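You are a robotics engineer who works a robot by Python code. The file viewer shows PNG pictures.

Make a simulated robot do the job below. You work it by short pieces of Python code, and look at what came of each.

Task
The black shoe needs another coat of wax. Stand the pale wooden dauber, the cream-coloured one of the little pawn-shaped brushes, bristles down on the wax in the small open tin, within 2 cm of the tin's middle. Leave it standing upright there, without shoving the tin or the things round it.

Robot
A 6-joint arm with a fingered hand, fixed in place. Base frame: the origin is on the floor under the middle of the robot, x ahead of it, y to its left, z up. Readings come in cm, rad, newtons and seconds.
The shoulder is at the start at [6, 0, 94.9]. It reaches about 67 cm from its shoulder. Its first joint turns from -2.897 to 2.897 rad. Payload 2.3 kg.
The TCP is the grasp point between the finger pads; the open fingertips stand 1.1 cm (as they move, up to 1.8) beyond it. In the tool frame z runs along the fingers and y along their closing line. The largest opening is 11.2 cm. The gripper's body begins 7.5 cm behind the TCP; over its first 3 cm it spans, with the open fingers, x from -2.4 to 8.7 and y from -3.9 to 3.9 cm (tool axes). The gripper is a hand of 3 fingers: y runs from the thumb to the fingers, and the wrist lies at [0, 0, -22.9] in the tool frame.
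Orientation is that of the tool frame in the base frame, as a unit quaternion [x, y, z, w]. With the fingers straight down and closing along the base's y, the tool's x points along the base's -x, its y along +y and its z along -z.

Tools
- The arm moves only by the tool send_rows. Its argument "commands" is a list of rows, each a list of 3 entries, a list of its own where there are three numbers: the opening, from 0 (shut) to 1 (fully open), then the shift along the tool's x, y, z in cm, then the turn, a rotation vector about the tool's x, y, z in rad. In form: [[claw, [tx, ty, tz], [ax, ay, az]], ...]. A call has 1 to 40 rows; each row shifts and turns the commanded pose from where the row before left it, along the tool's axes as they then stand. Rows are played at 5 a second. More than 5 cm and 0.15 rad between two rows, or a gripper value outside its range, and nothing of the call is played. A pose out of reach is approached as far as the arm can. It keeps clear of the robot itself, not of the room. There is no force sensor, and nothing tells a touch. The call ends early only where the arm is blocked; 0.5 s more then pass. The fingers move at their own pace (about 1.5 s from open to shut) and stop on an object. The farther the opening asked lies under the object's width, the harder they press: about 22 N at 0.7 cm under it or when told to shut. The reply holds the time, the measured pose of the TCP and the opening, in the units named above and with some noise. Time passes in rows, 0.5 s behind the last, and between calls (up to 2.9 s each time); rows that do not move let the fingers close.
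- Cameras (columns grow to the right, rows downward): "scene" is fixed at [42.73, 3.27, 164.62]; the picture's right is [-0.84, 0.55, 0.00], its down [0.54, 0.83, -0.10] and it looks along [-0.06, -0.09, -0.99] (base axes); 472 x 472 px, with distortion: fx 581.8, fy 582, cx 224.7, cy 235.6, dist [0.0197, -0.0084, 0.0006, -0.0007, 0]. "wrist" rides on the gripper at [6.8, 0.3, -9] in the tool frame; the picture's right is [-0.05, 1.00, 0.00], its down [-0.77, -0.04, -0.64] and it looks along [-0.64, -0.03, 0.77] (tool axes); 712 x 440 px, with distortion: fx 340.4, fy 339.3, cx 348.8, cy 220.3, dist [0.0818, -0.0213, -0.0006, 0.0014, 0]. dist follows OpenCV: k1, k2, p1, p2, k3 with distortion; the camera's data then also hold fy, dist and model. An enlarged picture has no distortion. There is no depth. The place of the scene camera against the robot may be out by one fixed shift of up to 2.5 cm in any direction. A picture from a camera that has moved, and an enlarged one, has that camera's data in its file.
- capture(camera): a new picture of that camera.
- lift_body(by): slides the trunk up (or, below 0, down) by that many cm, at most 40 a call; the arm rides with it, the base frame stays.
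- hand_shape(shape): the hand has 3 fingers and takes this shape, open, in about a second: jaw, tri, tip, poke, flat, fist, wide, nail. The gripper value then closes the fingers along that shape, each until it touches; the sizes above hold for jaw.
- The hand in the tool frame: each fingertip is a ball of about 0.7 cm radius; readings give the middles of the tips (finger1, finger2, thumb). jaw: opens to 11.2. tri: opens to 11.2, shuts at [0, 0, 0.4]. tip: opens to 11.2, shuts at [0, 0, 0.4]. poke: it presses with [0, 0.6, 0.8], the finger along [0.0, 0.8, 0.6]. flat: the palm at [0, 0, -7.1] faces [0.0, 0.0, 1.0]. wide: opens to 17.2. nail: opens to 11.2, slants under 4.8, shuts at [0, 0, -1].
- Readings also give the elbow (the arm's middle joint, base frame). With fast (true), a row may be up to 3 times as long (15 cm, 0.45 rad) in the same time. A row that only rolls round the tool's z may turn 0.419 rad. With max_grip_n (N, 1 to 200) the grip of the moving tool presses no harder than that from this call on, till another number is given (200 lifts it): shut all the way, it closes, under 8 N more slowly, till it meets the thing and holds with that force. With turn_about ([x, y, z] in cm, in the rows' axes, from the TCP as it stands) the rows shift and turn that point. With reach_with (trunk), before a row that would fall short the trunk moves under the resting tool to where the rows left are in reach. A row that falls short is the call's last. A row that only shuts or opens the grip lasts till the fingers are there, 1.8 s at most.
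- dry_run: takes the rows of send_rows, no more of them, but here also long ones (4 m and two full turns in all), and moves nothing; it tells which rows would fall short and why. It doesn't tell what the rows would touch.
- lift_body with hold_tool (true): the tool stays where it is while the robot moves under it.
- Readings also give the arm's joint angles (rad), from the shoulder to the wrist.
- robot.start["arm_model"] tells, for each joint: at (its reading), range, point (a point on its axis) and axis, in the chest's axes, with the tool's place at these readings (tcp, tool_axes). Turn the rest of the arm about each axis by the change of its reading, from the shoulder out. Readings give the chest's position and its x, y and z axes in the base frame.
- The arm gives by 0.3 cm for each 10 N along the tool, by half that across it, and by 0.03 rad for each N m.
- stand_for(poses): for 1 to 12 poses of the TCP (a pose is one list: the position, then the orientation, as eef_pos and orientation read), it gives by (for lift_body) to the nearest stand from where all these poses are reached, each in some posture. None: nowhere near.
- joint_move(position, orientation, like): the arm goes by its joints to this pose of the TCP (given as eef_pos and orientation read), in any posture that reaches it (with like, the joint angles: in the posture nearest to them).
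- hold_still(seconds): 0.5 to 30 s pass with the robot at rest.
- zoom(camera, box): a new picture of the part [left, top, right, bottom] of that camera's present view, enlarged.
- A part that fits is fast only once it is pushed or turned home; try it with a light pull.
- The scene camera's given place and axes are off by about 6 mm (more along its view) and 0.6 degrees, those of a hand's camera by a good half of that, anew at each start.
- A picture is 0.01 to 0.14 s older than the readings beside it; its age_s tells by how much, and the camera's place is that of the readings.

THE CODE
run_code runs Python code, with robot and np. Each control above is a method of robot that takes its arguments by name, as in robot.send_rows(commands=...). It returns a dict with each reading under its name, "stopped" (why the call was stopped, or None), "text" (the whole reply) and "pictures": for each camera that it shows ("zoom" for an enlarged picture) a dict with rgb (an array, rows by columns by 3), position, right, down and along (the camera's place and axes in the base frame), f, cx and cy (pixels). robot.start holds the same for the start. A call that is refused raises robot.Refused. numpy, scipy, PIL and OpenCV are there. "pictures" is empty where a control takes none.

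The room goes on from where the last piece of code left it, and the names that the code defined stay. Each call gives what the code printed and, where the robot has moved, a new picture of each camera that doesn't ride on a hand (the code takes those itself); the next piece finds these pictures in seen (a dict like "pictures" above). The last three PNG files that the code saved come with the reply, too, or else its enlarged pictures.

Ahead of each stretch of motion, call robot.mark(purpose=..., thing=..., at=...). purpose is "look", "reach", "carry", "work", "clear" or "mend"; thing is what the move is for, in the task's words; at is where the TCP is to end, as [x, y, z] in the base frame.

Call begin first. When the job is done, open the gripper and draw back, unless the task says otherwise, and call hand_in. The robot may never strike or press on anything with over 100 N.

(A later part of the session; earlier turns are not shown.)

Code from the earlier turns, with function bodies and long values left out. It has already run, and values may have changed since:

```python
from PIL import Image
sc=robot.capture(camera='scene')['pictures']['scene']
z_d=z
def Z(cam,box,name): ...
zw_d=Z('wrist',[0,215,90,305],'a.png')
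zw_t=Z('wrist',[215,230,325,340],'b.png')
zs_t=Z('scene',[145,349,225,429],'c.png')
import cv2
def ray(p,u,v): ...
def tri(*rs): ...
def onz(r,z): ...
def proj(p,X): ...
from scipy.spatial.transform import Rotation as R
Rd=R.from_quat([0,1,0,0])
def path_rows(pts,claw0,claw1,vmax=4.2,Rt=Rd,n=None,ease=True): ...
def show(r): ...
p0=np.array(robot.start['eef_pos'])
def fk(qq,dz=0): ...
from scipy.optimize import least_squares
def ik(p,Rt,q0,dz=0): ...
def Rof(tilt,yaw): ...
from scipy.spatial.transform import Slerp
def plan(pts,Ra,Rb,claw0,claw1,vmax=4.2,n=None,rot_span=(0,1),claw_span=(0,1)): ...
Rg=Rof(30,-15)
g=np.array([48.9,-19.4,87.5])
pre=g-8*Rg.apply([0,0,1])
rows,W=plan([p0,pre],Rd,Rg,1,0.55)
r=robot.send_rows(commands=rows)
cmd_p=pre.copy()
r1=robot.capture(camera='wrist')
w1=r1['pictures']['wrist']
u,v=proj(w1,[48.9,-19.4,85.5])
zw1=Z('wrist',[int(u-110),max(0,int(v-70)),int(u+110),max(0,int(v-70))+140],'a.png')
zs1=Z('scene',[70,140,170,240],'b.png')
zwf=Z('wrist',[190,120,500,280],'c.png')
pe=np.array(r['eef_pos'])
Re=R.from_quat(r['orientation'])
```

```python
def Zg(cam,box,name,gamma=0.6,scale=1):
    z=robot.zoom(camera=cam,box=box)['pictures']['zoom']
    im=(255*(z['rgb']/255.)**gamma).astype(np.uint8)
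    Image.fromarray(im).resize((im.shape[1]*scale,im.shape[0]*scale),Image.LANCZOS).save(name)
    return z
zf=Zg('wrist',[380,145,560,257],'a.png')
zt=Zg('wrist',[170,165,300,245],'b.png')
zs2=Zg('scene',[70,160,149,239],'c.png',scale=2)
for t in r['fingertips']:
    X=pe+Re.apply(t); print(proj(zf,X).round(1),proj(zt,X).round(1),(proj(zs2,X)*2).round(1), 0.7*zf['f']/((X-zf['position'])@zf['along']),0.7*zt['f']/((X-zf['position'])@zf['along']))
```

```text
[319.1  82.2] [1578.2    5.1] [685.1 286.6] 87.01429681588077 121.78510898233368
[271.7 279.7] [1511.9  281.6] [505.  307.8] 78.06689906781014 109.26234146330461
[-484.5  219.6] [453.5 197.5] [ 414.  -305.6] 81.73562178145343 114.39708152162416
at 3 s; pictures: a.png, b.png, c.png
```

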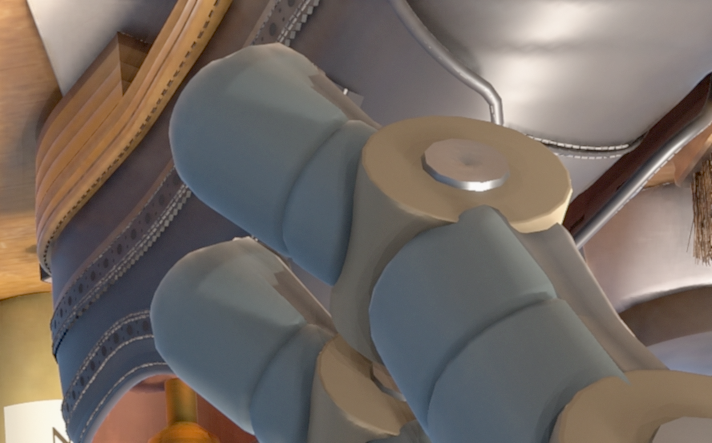

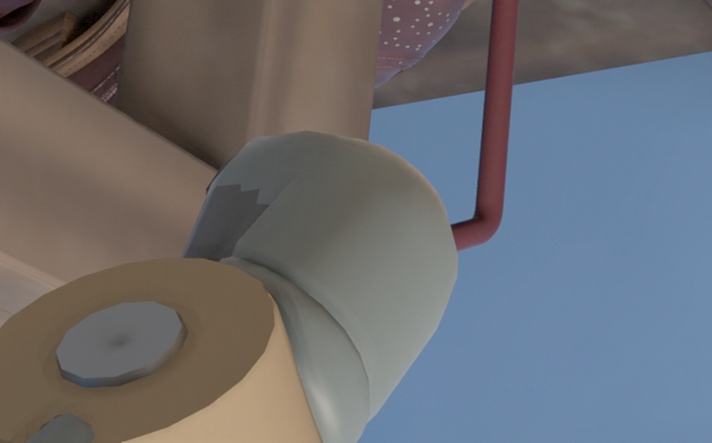

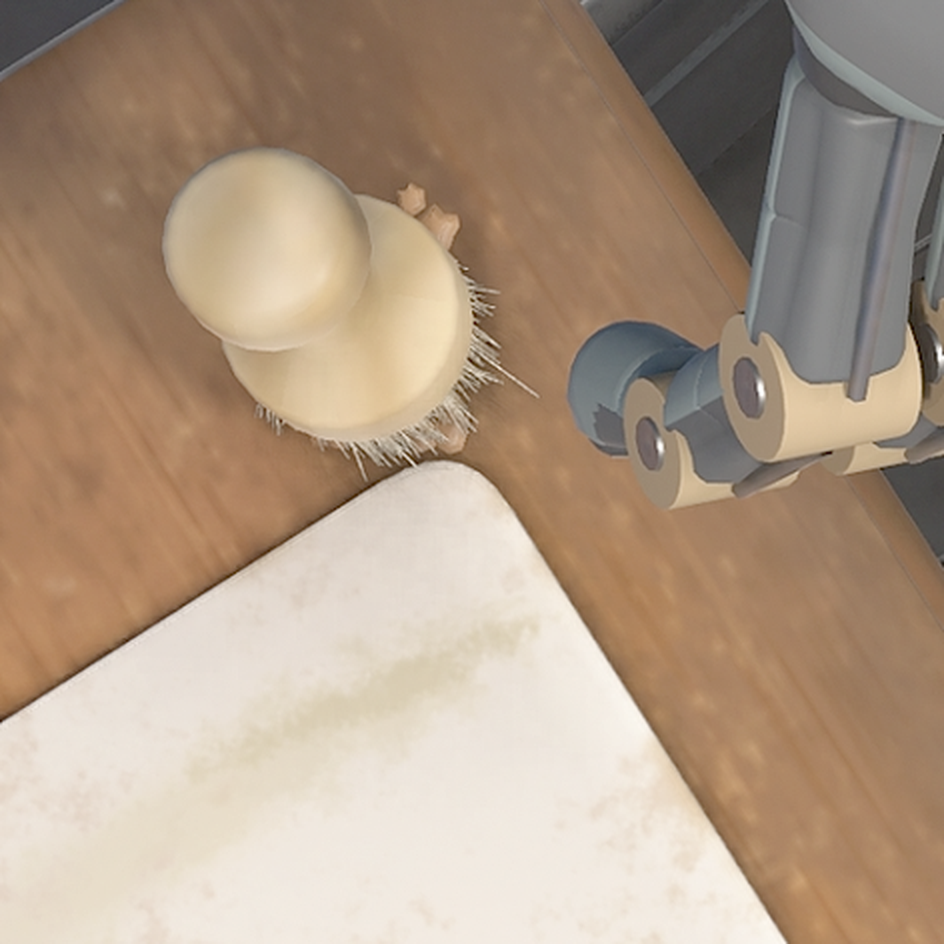

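```python
def corr(p,x):
    # x: translation (cam axes) , rotvec (cam axes)
    B=np.stack([p['right'],p['down'],p['along']],1)
    B2=B@R.from_rotvec(x[3:6]).as_matrix()
    q=dict(p); q['position']=p['position']+B@x[:3]; q['right'],q['down'],q['along']=B2.T
    return q
obs={ # name: [(kind,pic,u,v,sigma_px)]
'chipA':[('s',z_d,274,180,2),('w',zw_d,131,110,3),('w',zw1,157,37,3)],
'chipB':[('s',z_d,288,193,3),('w',zw_d,149,106,4),('w',zw1,179,25,4)],
'chipC':[('s',z_d,294,298,3),('w',zw_d,273,143,4),('w',zw1,324,46,5)],
'crack':[('s',zs_t,241,241,2),('w',zw_t,425,179,3)],
'rim':[('s',zs_t,236,245,3),('w',zw_t,420,196,4)],
'knob':[('s',z_d,202,205,4),('w',zw_d,38,337,10),('w',zw1,256,352,6)],
'body':[('s',z_d,242,239,4),('w',zw_d,152,215,6),('w',zw1,259,165,6)],
'lid':[('s',sc,248/2.5,948/2.5,1.5),('w',zw_t,259,342,5)],
}
tips=[pe+Re.apply(t) for t in r['fingertips']]
known=[('w',zf,256,131,12,tips[0]),('w',zf,229,317,12,tips[1]),('w',zt,340,246,16,tips[2]),('s',zs2,318,194.5,6,tips[1])]
def bundle():
    names=list(obs)
    X0=np.concatenate([tri(*[ray(o[1],o[2],o[3]) for o in obs[n]])[0] for n in names])
    poses=sorted({tuple(o[1]['position']) for n in names for o in obs[n] if o[0]=='w'})
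    def res(x):
        c={'w':x[:6],'s':x[6:12]}; out=[x[:3]/0.3,x[3:6]/0.006,x[6:9]/1.4,x[9:12]/0.008]
        pn=x[12:12+6*len(poses)].reshape(-1,6); out+= [pn[:,:3].ravel()/0.06,pn[:,3:].ravel()/0.002]
        P=x[12+6*len(poses):].reshape(-1,3)
        for n,X in zip(names,P):
            for k,p,u,v,s in obs[n]:
                cc=c[k]+(pn[poses.index(tuple(p['position']))] if k=='w' else 0)
                out.append((proj(corr(p,cc),X)-[u,v])/s)
        for k,p,u,v,s,X in known: out.append((proj(corr(p,c[k]),X)-[u,v])/s)
        return np.concatenate(out)
    s=least_squares(res,np.r_[np.zeros(12+6*len(poses)),X0])
    cov=np.linalg.inv(s.jac.T@s.jac); sd=np.sqrt(np.diag(cov)); o=12+6*len(poses)
    print('w',s.x[:6].round(3),'s',s.x[6:12].round(3),'chi2',2*s.cost,len(s.fun)-len(s.x))
    P={n:s.x[o+3*i:o+3*i+3] for i,n in enumerate(names)}
    for i,n in enumerate(names): print(n,P[n].round(2),sd[o+3*i:o+3*i+3].round(2))
    print(s.fun[o:].round(1))
    return s.x[:6],s.x[6:12],P
cw,cs,P=bundle()
```

```text
w [ 0.54  -0.34   0.16  -0.    -0.002 -0.003] s [-1.121e+00 -7.350e-01 -1.770e-01  0.000e+00 -2.000e-03 -1.000e-03] chi2 12.309879712924687 26
chipA [ 48.66 -22.57  80.24] [0.17 0.14 0.27]
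chipB [ 48.56 -22.09  80.22] [0.18 0.14 0.28]
chipC [ 49.85 -19.73  80.2 ] [0.18 0.13 0.27]
crack [54.96  9.76 82.04] [0.28 0.15 0.38]
rim [55.01  9.71 82.72] [0.28 0.15 0.39]
knob [ 50.01 -21.11  86.52] [0.17 0.13 0.22]
body [ 49.92 -21.05  82.62] [0.18 0.14 0.27]
lid [64.43  1.94 81.44] [0.37 0.22 0.46]
[ 0.1 -0.3  0.3  0.3  0.  -0.1 -0.1  0.1 -0.1  0.2 -0.  -0.2 -0.1  0.3
 -0.3 -0.5  0.   0.2  0.   0.  -0.1 -0.  -0.  -0.   0.1  0.  -0.1  0.5
 -0.8  0.4 -0.1 -0.4  0.2 -0.1  0.3 -0.3 -0.1  0.4 -0.  -0.1  0.1  0.
  0.4 -0.7 -0.9  0.1  1.3  0.3 -0.1 -0.5]
at 3 s; pictures: none, as the robot has not moved
```

```python
def overlay(p,c,prof,name,col=(0,255,0),scale=2,im=None):
    im=cv2.resize(p['rgb'],None,fx=scale,fy=scale,interpolation=cv2.INTER_CUBIC) if im is None else im
    for z,rr in prof:
        pts=np.array([proj(p,[c[0]+rr*np.cos(a),c[1]+rr*np.sin(a),z]) for a in np.linspace(0,2*np.pi,60)])
        cv2.polylines(im,[((pts+.5)*scale).astype(np.int32)],False,col,1,cv2.LINE_AA)
    Image.fromarray(im).save(name); return im
c=np.array([49.98,-21.09])
pz=corr(zw1,cw)
for z in np.arange(80,88,0.5):
    X=[c[0],c[1],z]; d=(X-pz['position'])@pz['along']; print(z,proj(pz,X).round(0),'px/cm',round(pz['f']/d,1))
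prof=[(80.1,1.5),(82.0,1.45),(82.9,1.47),(83.7,0.72),(84.7,0.7),(86.2,1.1),(86.8,1.08),(87.3,0.6)]
overlay(pz,c,prof,'a.png');overlay(corr(zw_d,cw),c,prof,'b.png');overlay(corr(z_d,cs),c,prof,'c.png');
```

```text
80.0 [258.  63.] px/cm 52.2
80.5 [258.  83.] px/cm 52.6
81.0 [258. 103.] px/cm 53.1
81.5 [258. 123.] px/cm 53.5
82.0 [257. 144.] px/cm 54.0
82.5 [257. 165.] px/cm 54.5
83.0 [257. 186.] px/cm 54.9
83.5 [257. 208.] px/cm 55.4
84.0 [256. 230.] px/cm 55.9
84.5 [256. 252.] px/cm 56.4
85.0 [256. 275.] px/cm 56.9
85.5 [255. 298.] px/cm 57.4
86.0 [255. 322.] px/cm 58.0
86.5 [255. 346.] px/cm 58.5
87.0 [255. 371.] px/cm 59.1
87.5 [254. 396.] px/cm 59.6
at 3 s; pictures: a.png, b.png, c.png
```

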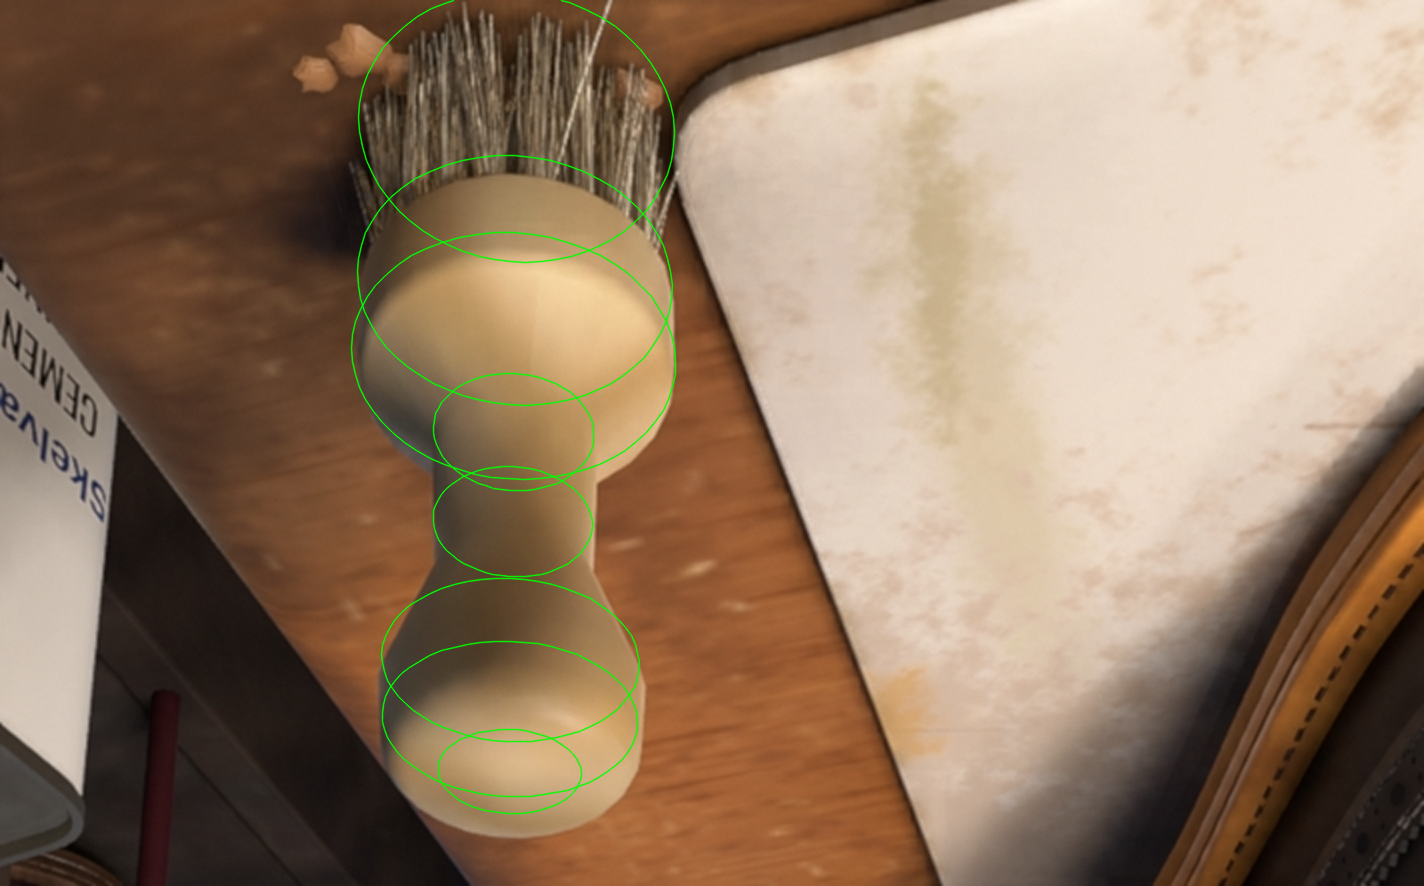

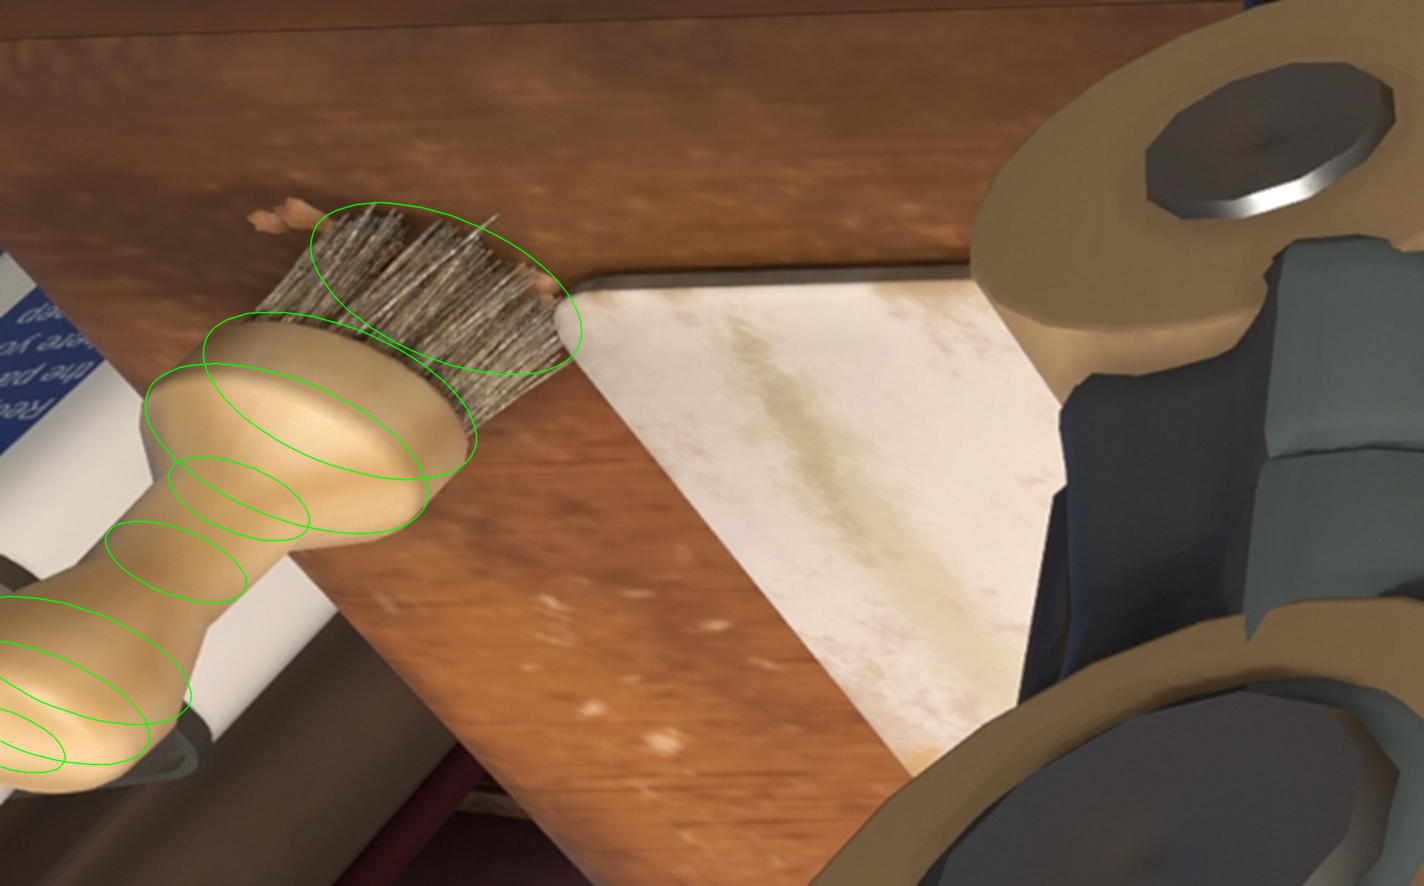

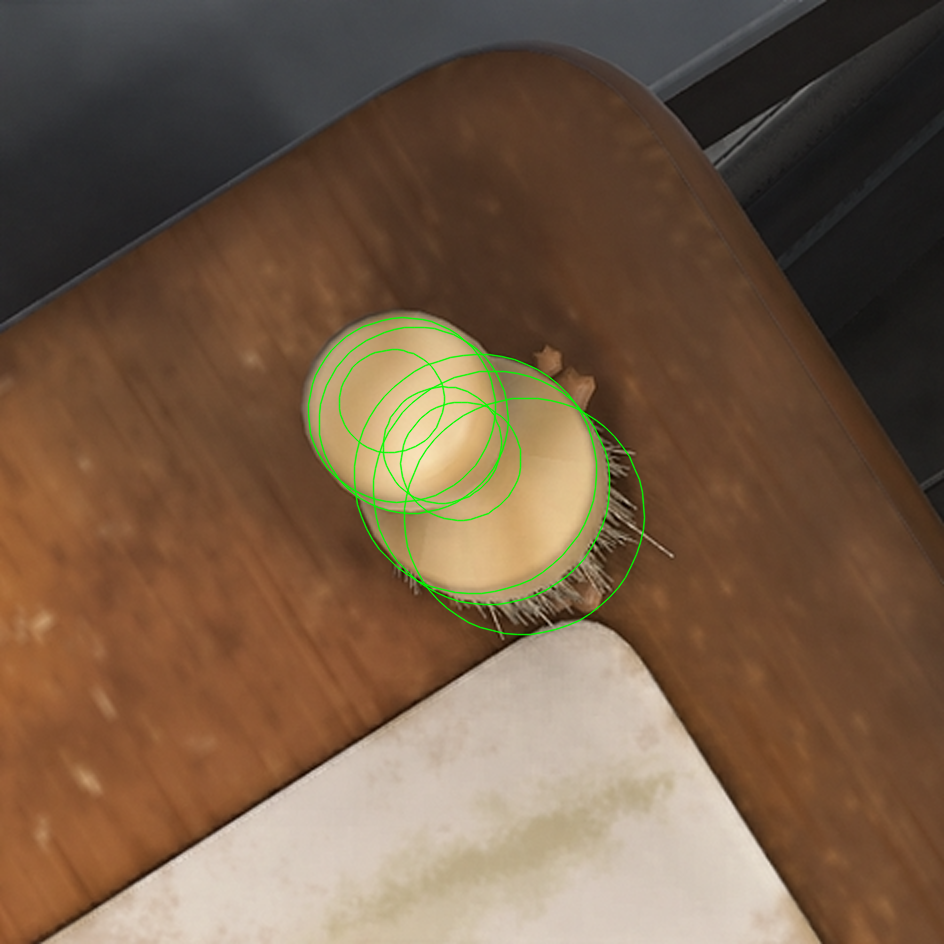

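```python
knob=np.array([50.0,-21.08,86.6])
g=knob-Rg.apply([0,0.1,0.42])
off=cmd_p-pe*0.5-cmd_p*0.5   # half of the seen offset, the rest is noise
gc=g+off
mid=gc-4.0*Rg.apply([0,0,1])
rows,W=plan([cmd_p,mid,gc],Rg,Rg,0.55,0.55,n=7)
print(W.round(2))
robot.mark(purpose='reach',thing='pale wooden dauber',at=[float(x) for x in g])
r2=robot.send_rows(commands=rows); show(r2); cmd_p=gc.copy()
w2=robot.capture(camera='wrist')['pictures']['wrist']
Image.fromarray(w2['rgb']).save('w2.png')
zw2=robot.zoom(camera='wrist',box=[170,60,500,300])['pictures']['zoom']
prof=[(80.1,1.35),(82.1,1.42),(83.0,1.45),(83.7,0.72),(85.1,0.7),(86.4,1.12),(87.0,1.1),(87.5,0.6)]
im=overlay(corr(zw2,cw),c,prof,'a.png')
pe2=np.array(r2['eef_pos']);Re2=R.from_quat(r2['orientation'])
for t in r2['fingertips']:
    X=pe2+Re2.apply(t); pp=corr(zw2,cw); u=proj(pp,X)*2
    cv2.circle(im,(int(u[0]),int(u[1])),int(2*0.7*pp['f']/((X-pp['position'])@pp['along'])),(255,0,0),1)
Image.fromarray(im).save('a.png')
print('knob in tool',Re2.inv().apply(knob-pe2))
zs3=Zg('scene',[60,145,139,224],'c.png',scale=2)
```

```text
[[ 45.04 -18.36  94.43]
 [ 45.31 -18.64  94.1 ]
 [ 46.12 -19.41  93.07]
 [ 47.06 -20.15  91.76]
 [ 47.99 -20.63  90.33]
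 [ 48.88 -20.94  88.83]
 [ 49.59 -21.09  87.49]
 [ 49.82 -21.1   87.04]]
{'stopped': None, 't': 5.2, 'eef_pos': [49.75, -21.16, 86.97], 'orientation': [0.125, 0.958, -0.033, 0.256], 'finger_gap': 6.09, 'fingertips': [[1.0, 3.67, 0.47], [-1.05, 3.78, 0.44], [0.04, -3.79, 0.39]], 'joint angles': [0.51, 0.675, 0.0, 1.23, -0.038, 0.859, -2.152], 'chest position': [-0.06, 0.17, 94.88]}
knob in tool [-0.00707856  0.14113826  0.4310799 ]
at 5 s; pictures: scene, w2.png, a.png, c.png
```

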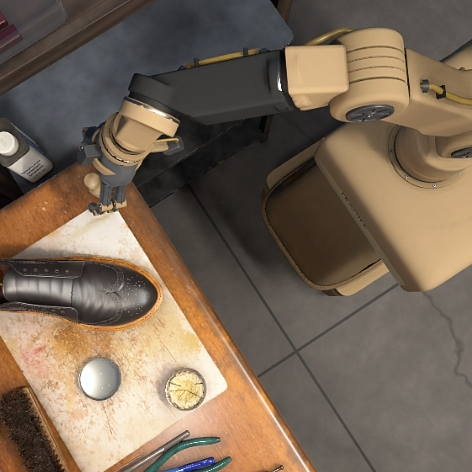

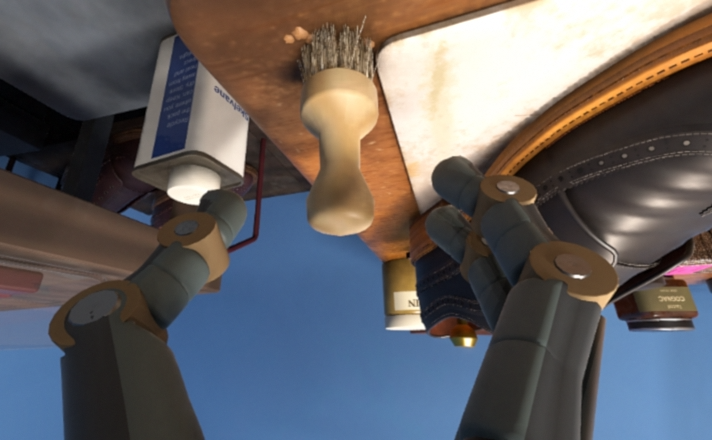

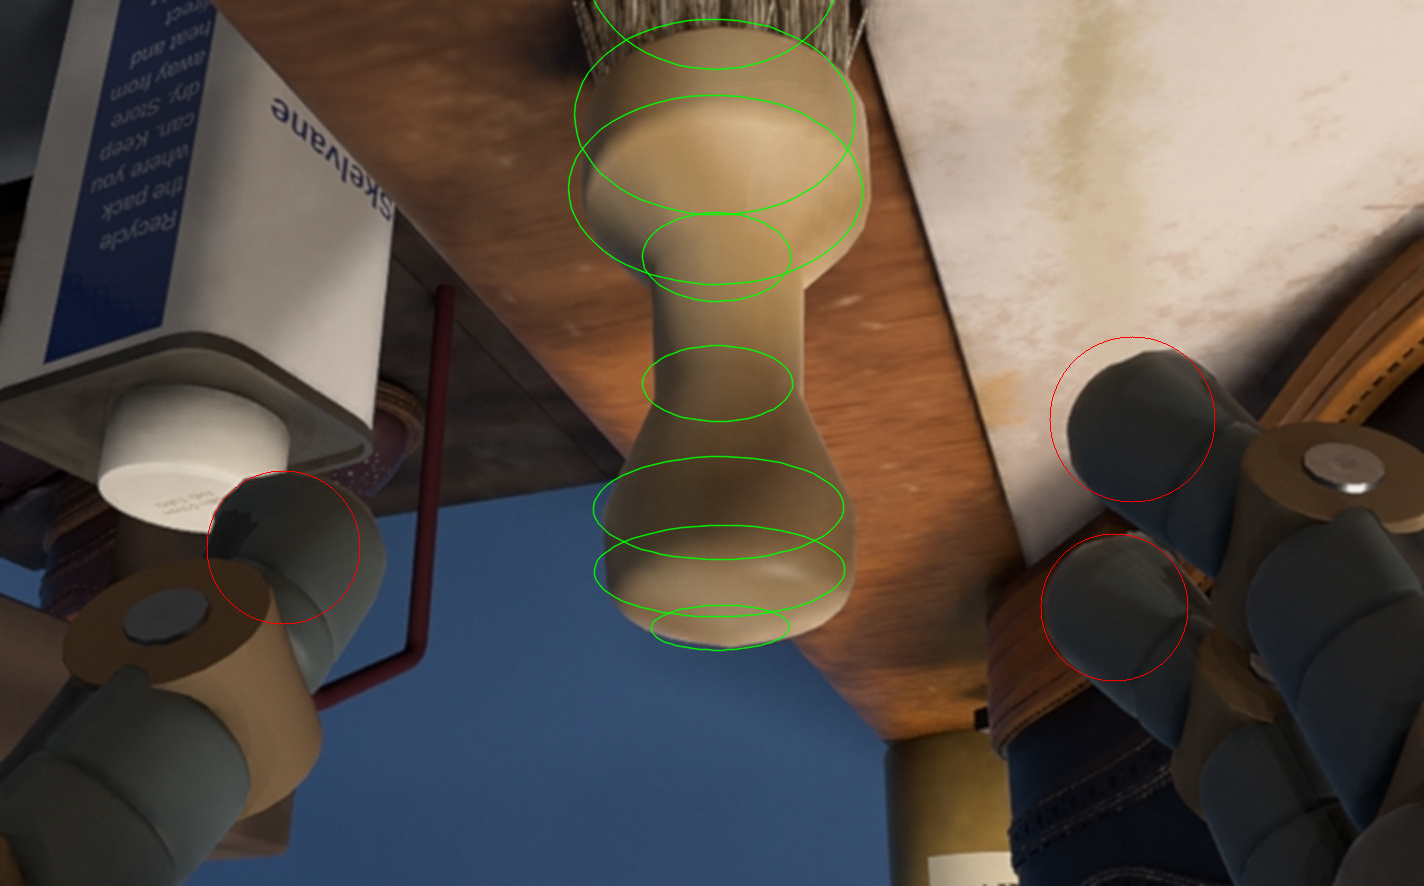

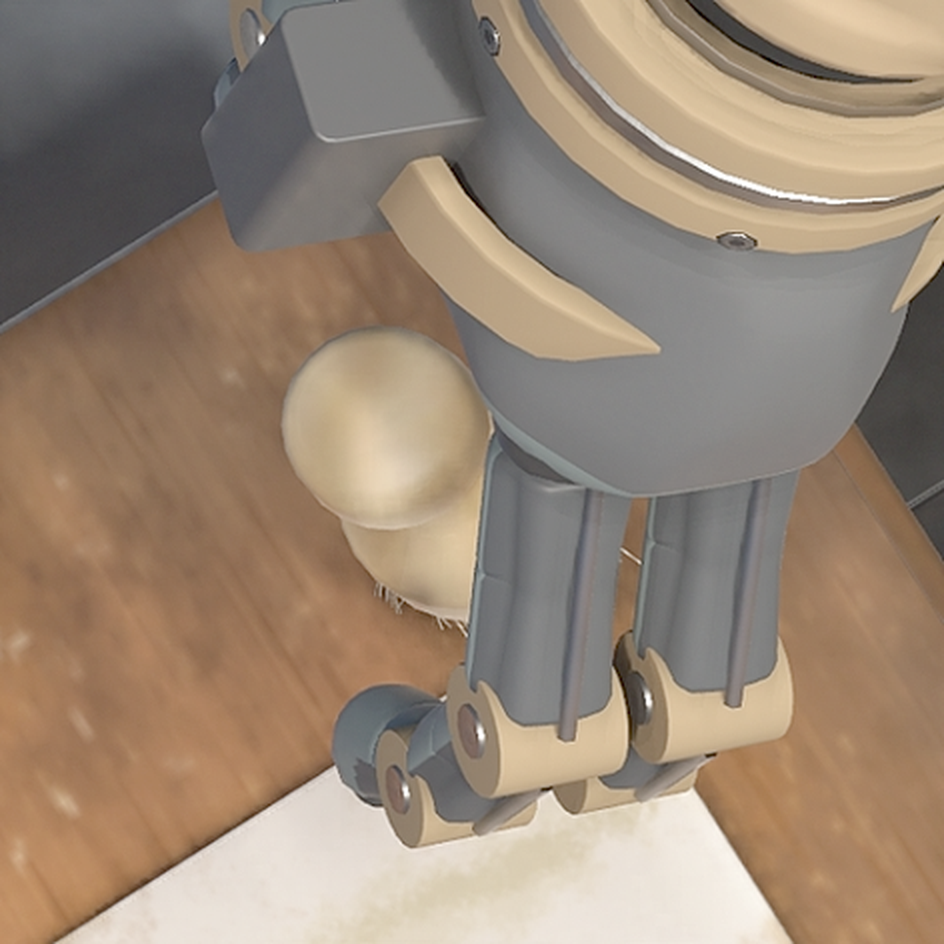

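```python
ps=corr(zs3,cs)
f2=pe2+Re2.apply(r2['fingertips'][1])
a=onz(ray(ps,400/2,752/2),f2[2]); k=onz(ray(ps,387/2,427/2),86.75)
rel=Re2.inv().apply(k-a+f2-pe2+[0,0,-0.15]); print(a,f2,k,rel)
if abs(rel[0])<0.3 and abs(rel[1]-0.1)<0.3:
    r3=robot.send_rows(commands=[[0.0,[0,0,0],[0,0,0]]],max_grip_n=7); show(r3)
    w3=robot.capture(camera='wrist')['pictures']['wrist']
    Image.fromarray(w3['rgb']).save('w3.png')
    zw3=robot.zoom(camera='wrist',box=[140,0,540,260])['pictures']['zoom']
    overlay(corr(zw3,cw),c+[-0.03,0.1],prof,'a.png')
```

```text
[ 51.74740673 -17.6993512   87.11522327] [ 51.81091287 -17.79606654  87.11522327] [ 49.94221917 -21.06016705  86.75      ] [-0.02898863  0.06829379  0.44362233]
{'stopped': None, 't': 7.7, 'eef_pos': [49.74, -21.17, 86.98], 'orientation': [0.125, 0.958, -0.033, 0.256], 'finger_gap': 1.71, 'fingertips': [[1.02, 1.49, 0.4], [-0.96, 1.44, 0.39], [-0.03, -1.45, 0.29]], 'joint angles': [0.51, 0.674, 0.0, 1.232, -0.038, 0.857, -2.152], 'chest position': [-0.06, 0.17, 94.88]}
at 8 s; pictures: scene, w3.png, a.png
```

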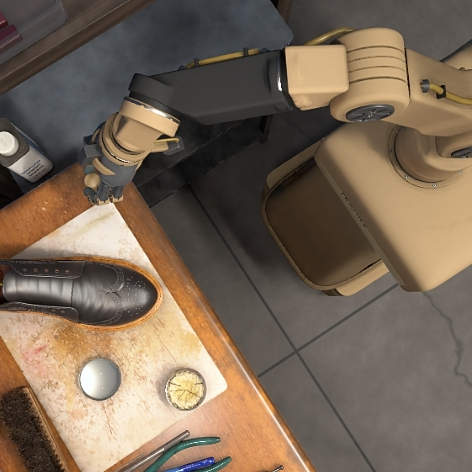

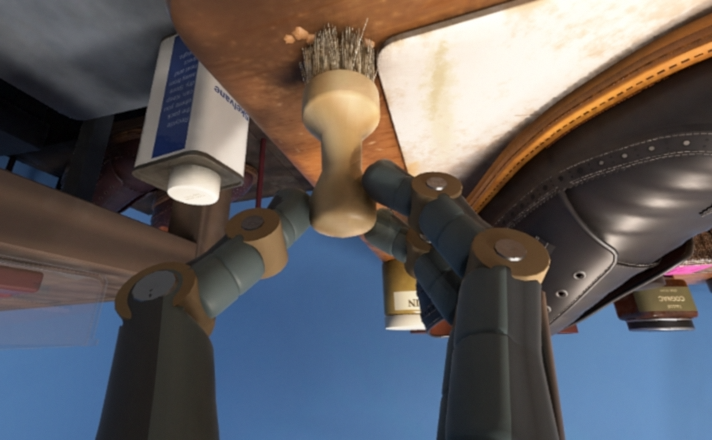

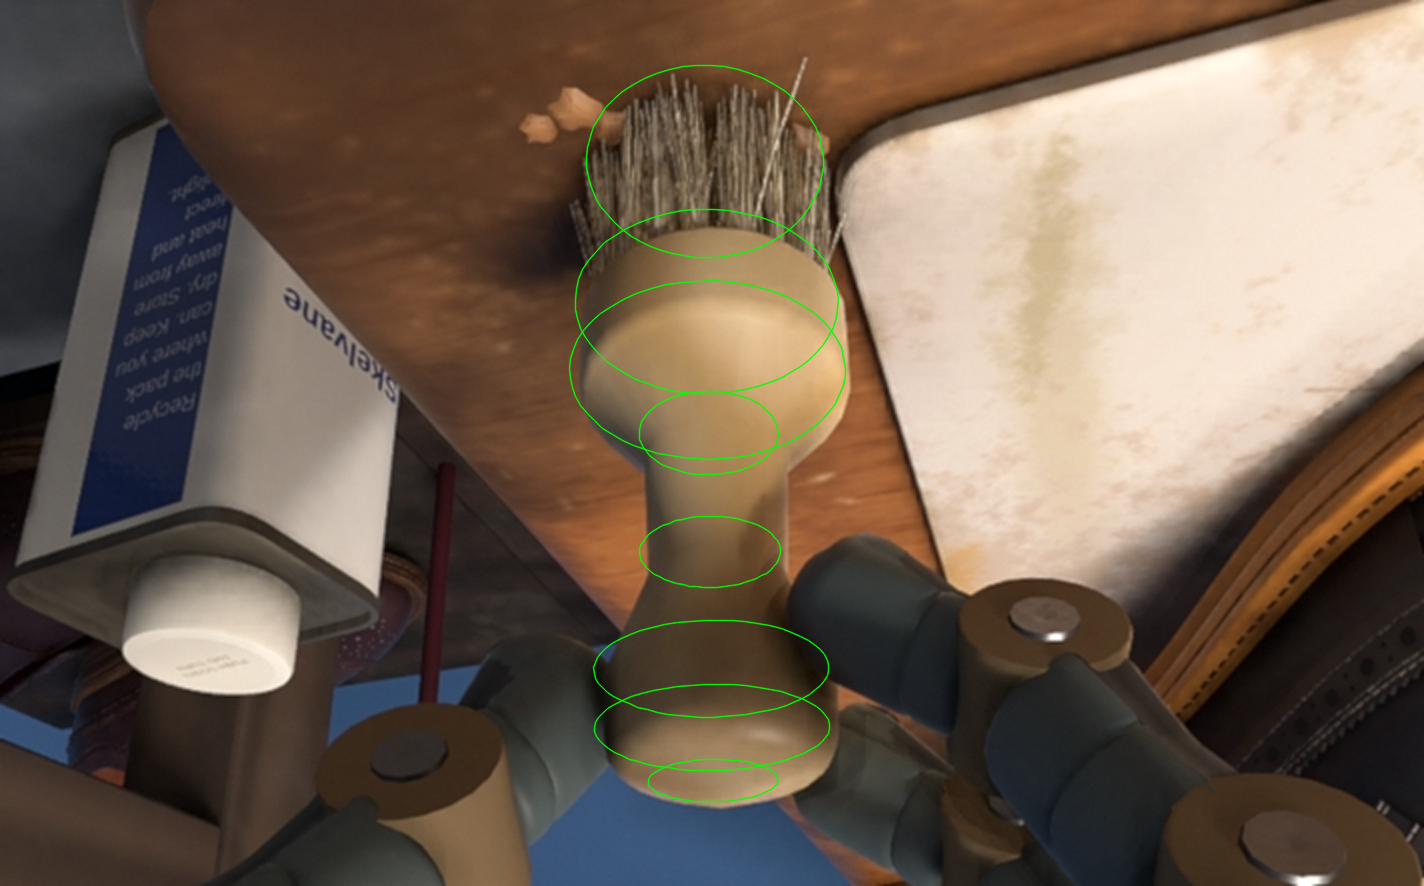

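```python
Rp=Rof(30,0)
stop=np.array([52.0,8.0,92.3])
rows,W=plan([cmd_p,cmd_p+[-0.05,0.05,3.2],[49.8,-17.5,94.5],[50.2,-8,96],[50.8,1.5,95.3],stop],Rg,Rp,0,0,vmax=3.4,rot_span=(0.1,0.95))
print(W.round(1))
d=robot.dry_run(commands=rows+[[0,list(Rp.inv().apply([2.8,1.7,-3.5])),[0,0,0]]])['text'];print(d)
if d.startswith('every row'):
    robot.mark(purpose='carry',thing='pale wooden dauber',at=[54.8,9.6,88.9])
    r4=robot.send_rows(commands=rows); show(r4); cmd_p=stop.copy(); cmd_R=Rp
    w4=robot.capture(camera='wrist')['pictures']['wrist']
    Image.fromarray(w4['rgb']).save('w4.png')
    zw4=robot.zoom(camera='wrist',box=[140,0,540,260])['pictures']['zoom']
    Image.fromarray(zw4['rgb']).resize((1424,886),Image.LANCZOS).save('a.png')
    zs4=Zg('scene',[125,325,225,425],'c.png',gamma=1,scale=2)
```

```text
[[ 49.8 -21.1  87. ]
 [ 49.8 -21.1  87.5]
 [ 49.8 -21.1  88.7]
 [ 49.8 -21.   90.8]
 [ 49.8 -19.4  93.2]
 [ 49.8 -16.6  94.8]
 [ 49.9 -13.6  95.5]
 [ 50.1 -10.5  95.9]
 [ 50.2  -7.3  96. ]
 [ 50.4  -4.2  95.9]
 [ 50.6  -1.   95.6]
 [ 50.9   2.1  95.2]
 [ 51.3   4.8  94.2]
 [ 51.7   6.6  93.2]
 [ 51.9   7.7  92.5]
 [ 52.    8.   92.3]]
every row is in reach
fingertips at the last pose, as now bent (base frame): [[54.2, 11.1, 87.9], [55.9, 11.1, 88.9], [55.0, 8.1, 88.5]]
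{'stopped': None, 't': 11.3, 'eef_pos': [51.95, 8.04, 92.29], 'orientation': [-0.001, 0.966, -0.002, 0.26], 'finger_gap': 1.7, 'fingertips': [[1.02, 1.49, 0.4], [-0.96, 1.44, 0.39], [-0.03, -1.45, 0.29]], 'joint angles': [-0.223, 0.527, 0.0, 1.236, -0.419, 1.016, -1.555], 'chest position': [-0.02, 0.13, 94.84]}
at 11 s; pictures: scene, w4.png, a.png, c.png
```

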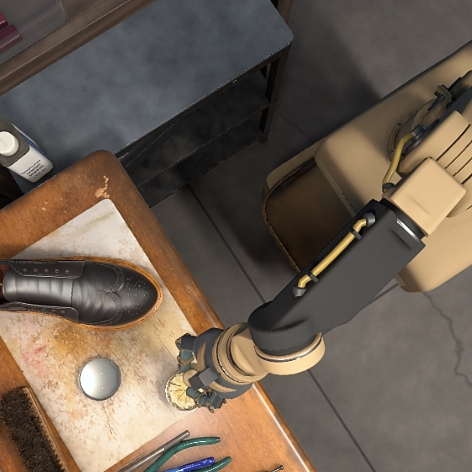

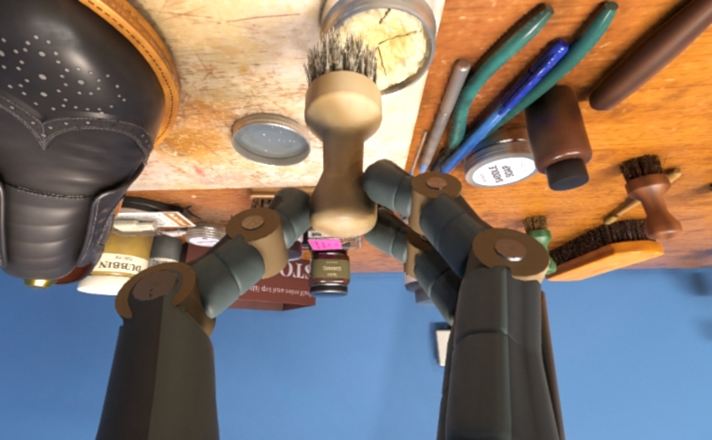

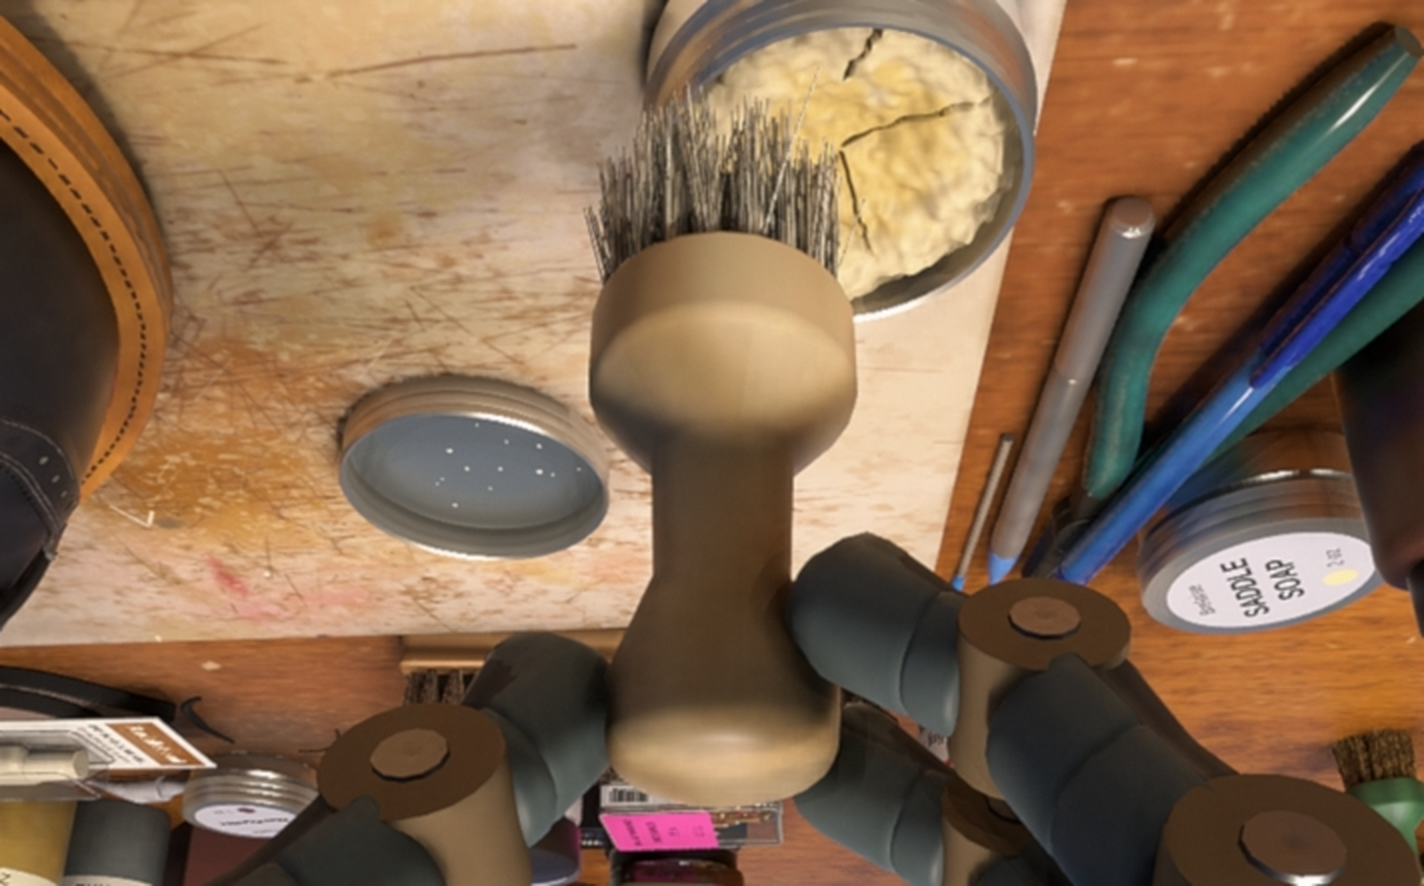

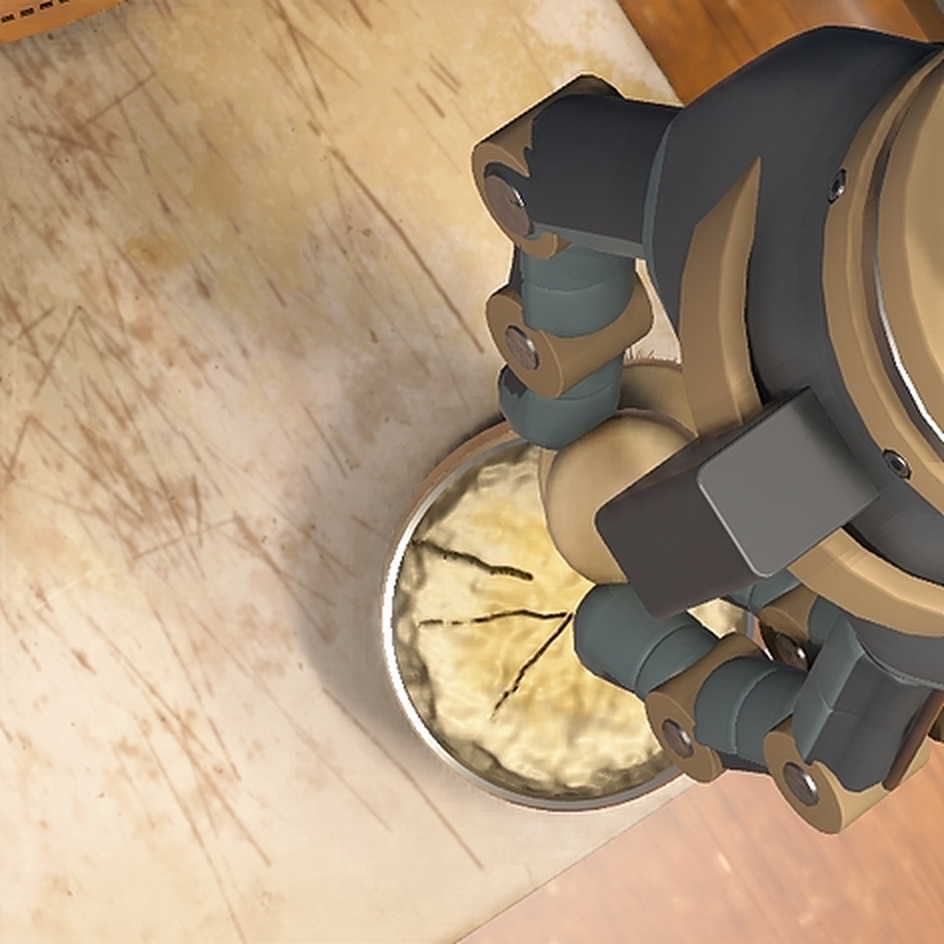

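```python
obs['crack']=[('s',zs_t,241,241,2),('w',zw_t,425,179,3),('w',zw4,841/2,148/2,2)]
obs['crack2']=[('s',zs_t,291,209,2),('w',zw_t,416,157,3),('w',zw4,846/2,78/2,2)]
obs['crack3']=[('s',zs_t,191,307,3),('w',zw_t,399,230,4),('w',zw4,871/2,249/2,3)]
obs['chipA'].append(('w',zw3,538/2,128/2,2)); obs['chipB'].append(('w',zw3,574/2,108/2,3))
obs['scratch']=[('s',zs_t,184,79,3),('w',zw_t,312,136,4),('w',zw4,575/2,46/2,3)]
pe4=np.array(r4['eef_pos']);Re4=R.from_quat(r4['orientation'])
known.append(('s',zs3,400/2,752/2,6,f2))
known.append(('s',zs4,558/2,393/2,6,pe4+Re4.apply(r4['fingertips'][2])))
known.append(('s',zs4,628/2,637/2,6,pe4+Re4.apply(r4['fingertips'][1])))
cw,cs,P=bundle()
tc=P['rim']
tprof=[(tc[2],2.72),(tc[2],2.5),(P['scratch'][2],2.75)]
im=overlay(corr(zw4,cw),tc,tprof,'a.png')
overlay(corr(zw_t,cw),tc,tprof,'b.png');overlay(corr(zs_t,cs),tc,tprof,'c.png');
```

```text
w [ 0.493 -0.299  0.097  0.004  0.001 -0.006] s [-0.905 -0.787 -0.086  0.001 -0.006 -0.01 ] chi2 135.26878048287293 47
chipA [ 48.85 -22.64  79.93] [0.13 0.1  0.2 ]
chipB [ 48.75 -22.15  79.91] [0.13 0.11 0.21]
chipC [ 50.02 -19.76  79.9 ] [0.13 0.11 0.22]
crack [54.85  9.86 81.92] [0.14 0.08 0.23]
rim [54.91  9.82 82.51] [0.15 0.1  0.29]
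knob [ 50.18 -21.12  86.34] [0.13 0.11 0.19]
body [ 50.09 -21.09  82.35] [0.14 0.12 0.22]
lid [64.44  2.13 81.16] [0.29 0.18 0.38]
crack2 [53.42  9.85 82.24] [0.14 0.08 0.23]
crack3 [56.37 10.19 82.72] [0.16 0.09 0.24]
scratch [54.18  6.01 80.46] [0.15 0.09 0.26]
[-0.1 -0.2 -0.   0.1  0.4  0.1 -0.2 -0.2 -0.2  0.2 -0.3  0.1  0.2 -0.
 -0.1 -0.2 -0.1  0.6 -0.5 -0.6 -0.1  0.2  0.1  0.8 -1.4  0.2 -0.1 -0.5
  0.1  0.4 -0.7 -0.3 -0.2  0.6 -1.2  0.5 -0.  -0.6  0.1  0.   0.1 -0.3
 -0.1  0.3  0.   0.2 -0.1 -0.1  0.2  0.9 -1.3 -0.1 -0.3 -0.3 -0.  -3.7
  8.8 -0.2 -1.9  2.4 -0.1  0.3 -0.9 -0.1  0.3 -0.2  0.4 -0.5 -0.9  0.3
  1.6  0.2  0.3 -0.9 -0.4 -1.   0.4  1.  -0.3  0.1]
at 11 s; pictures: a.png, b.png, c.png
```

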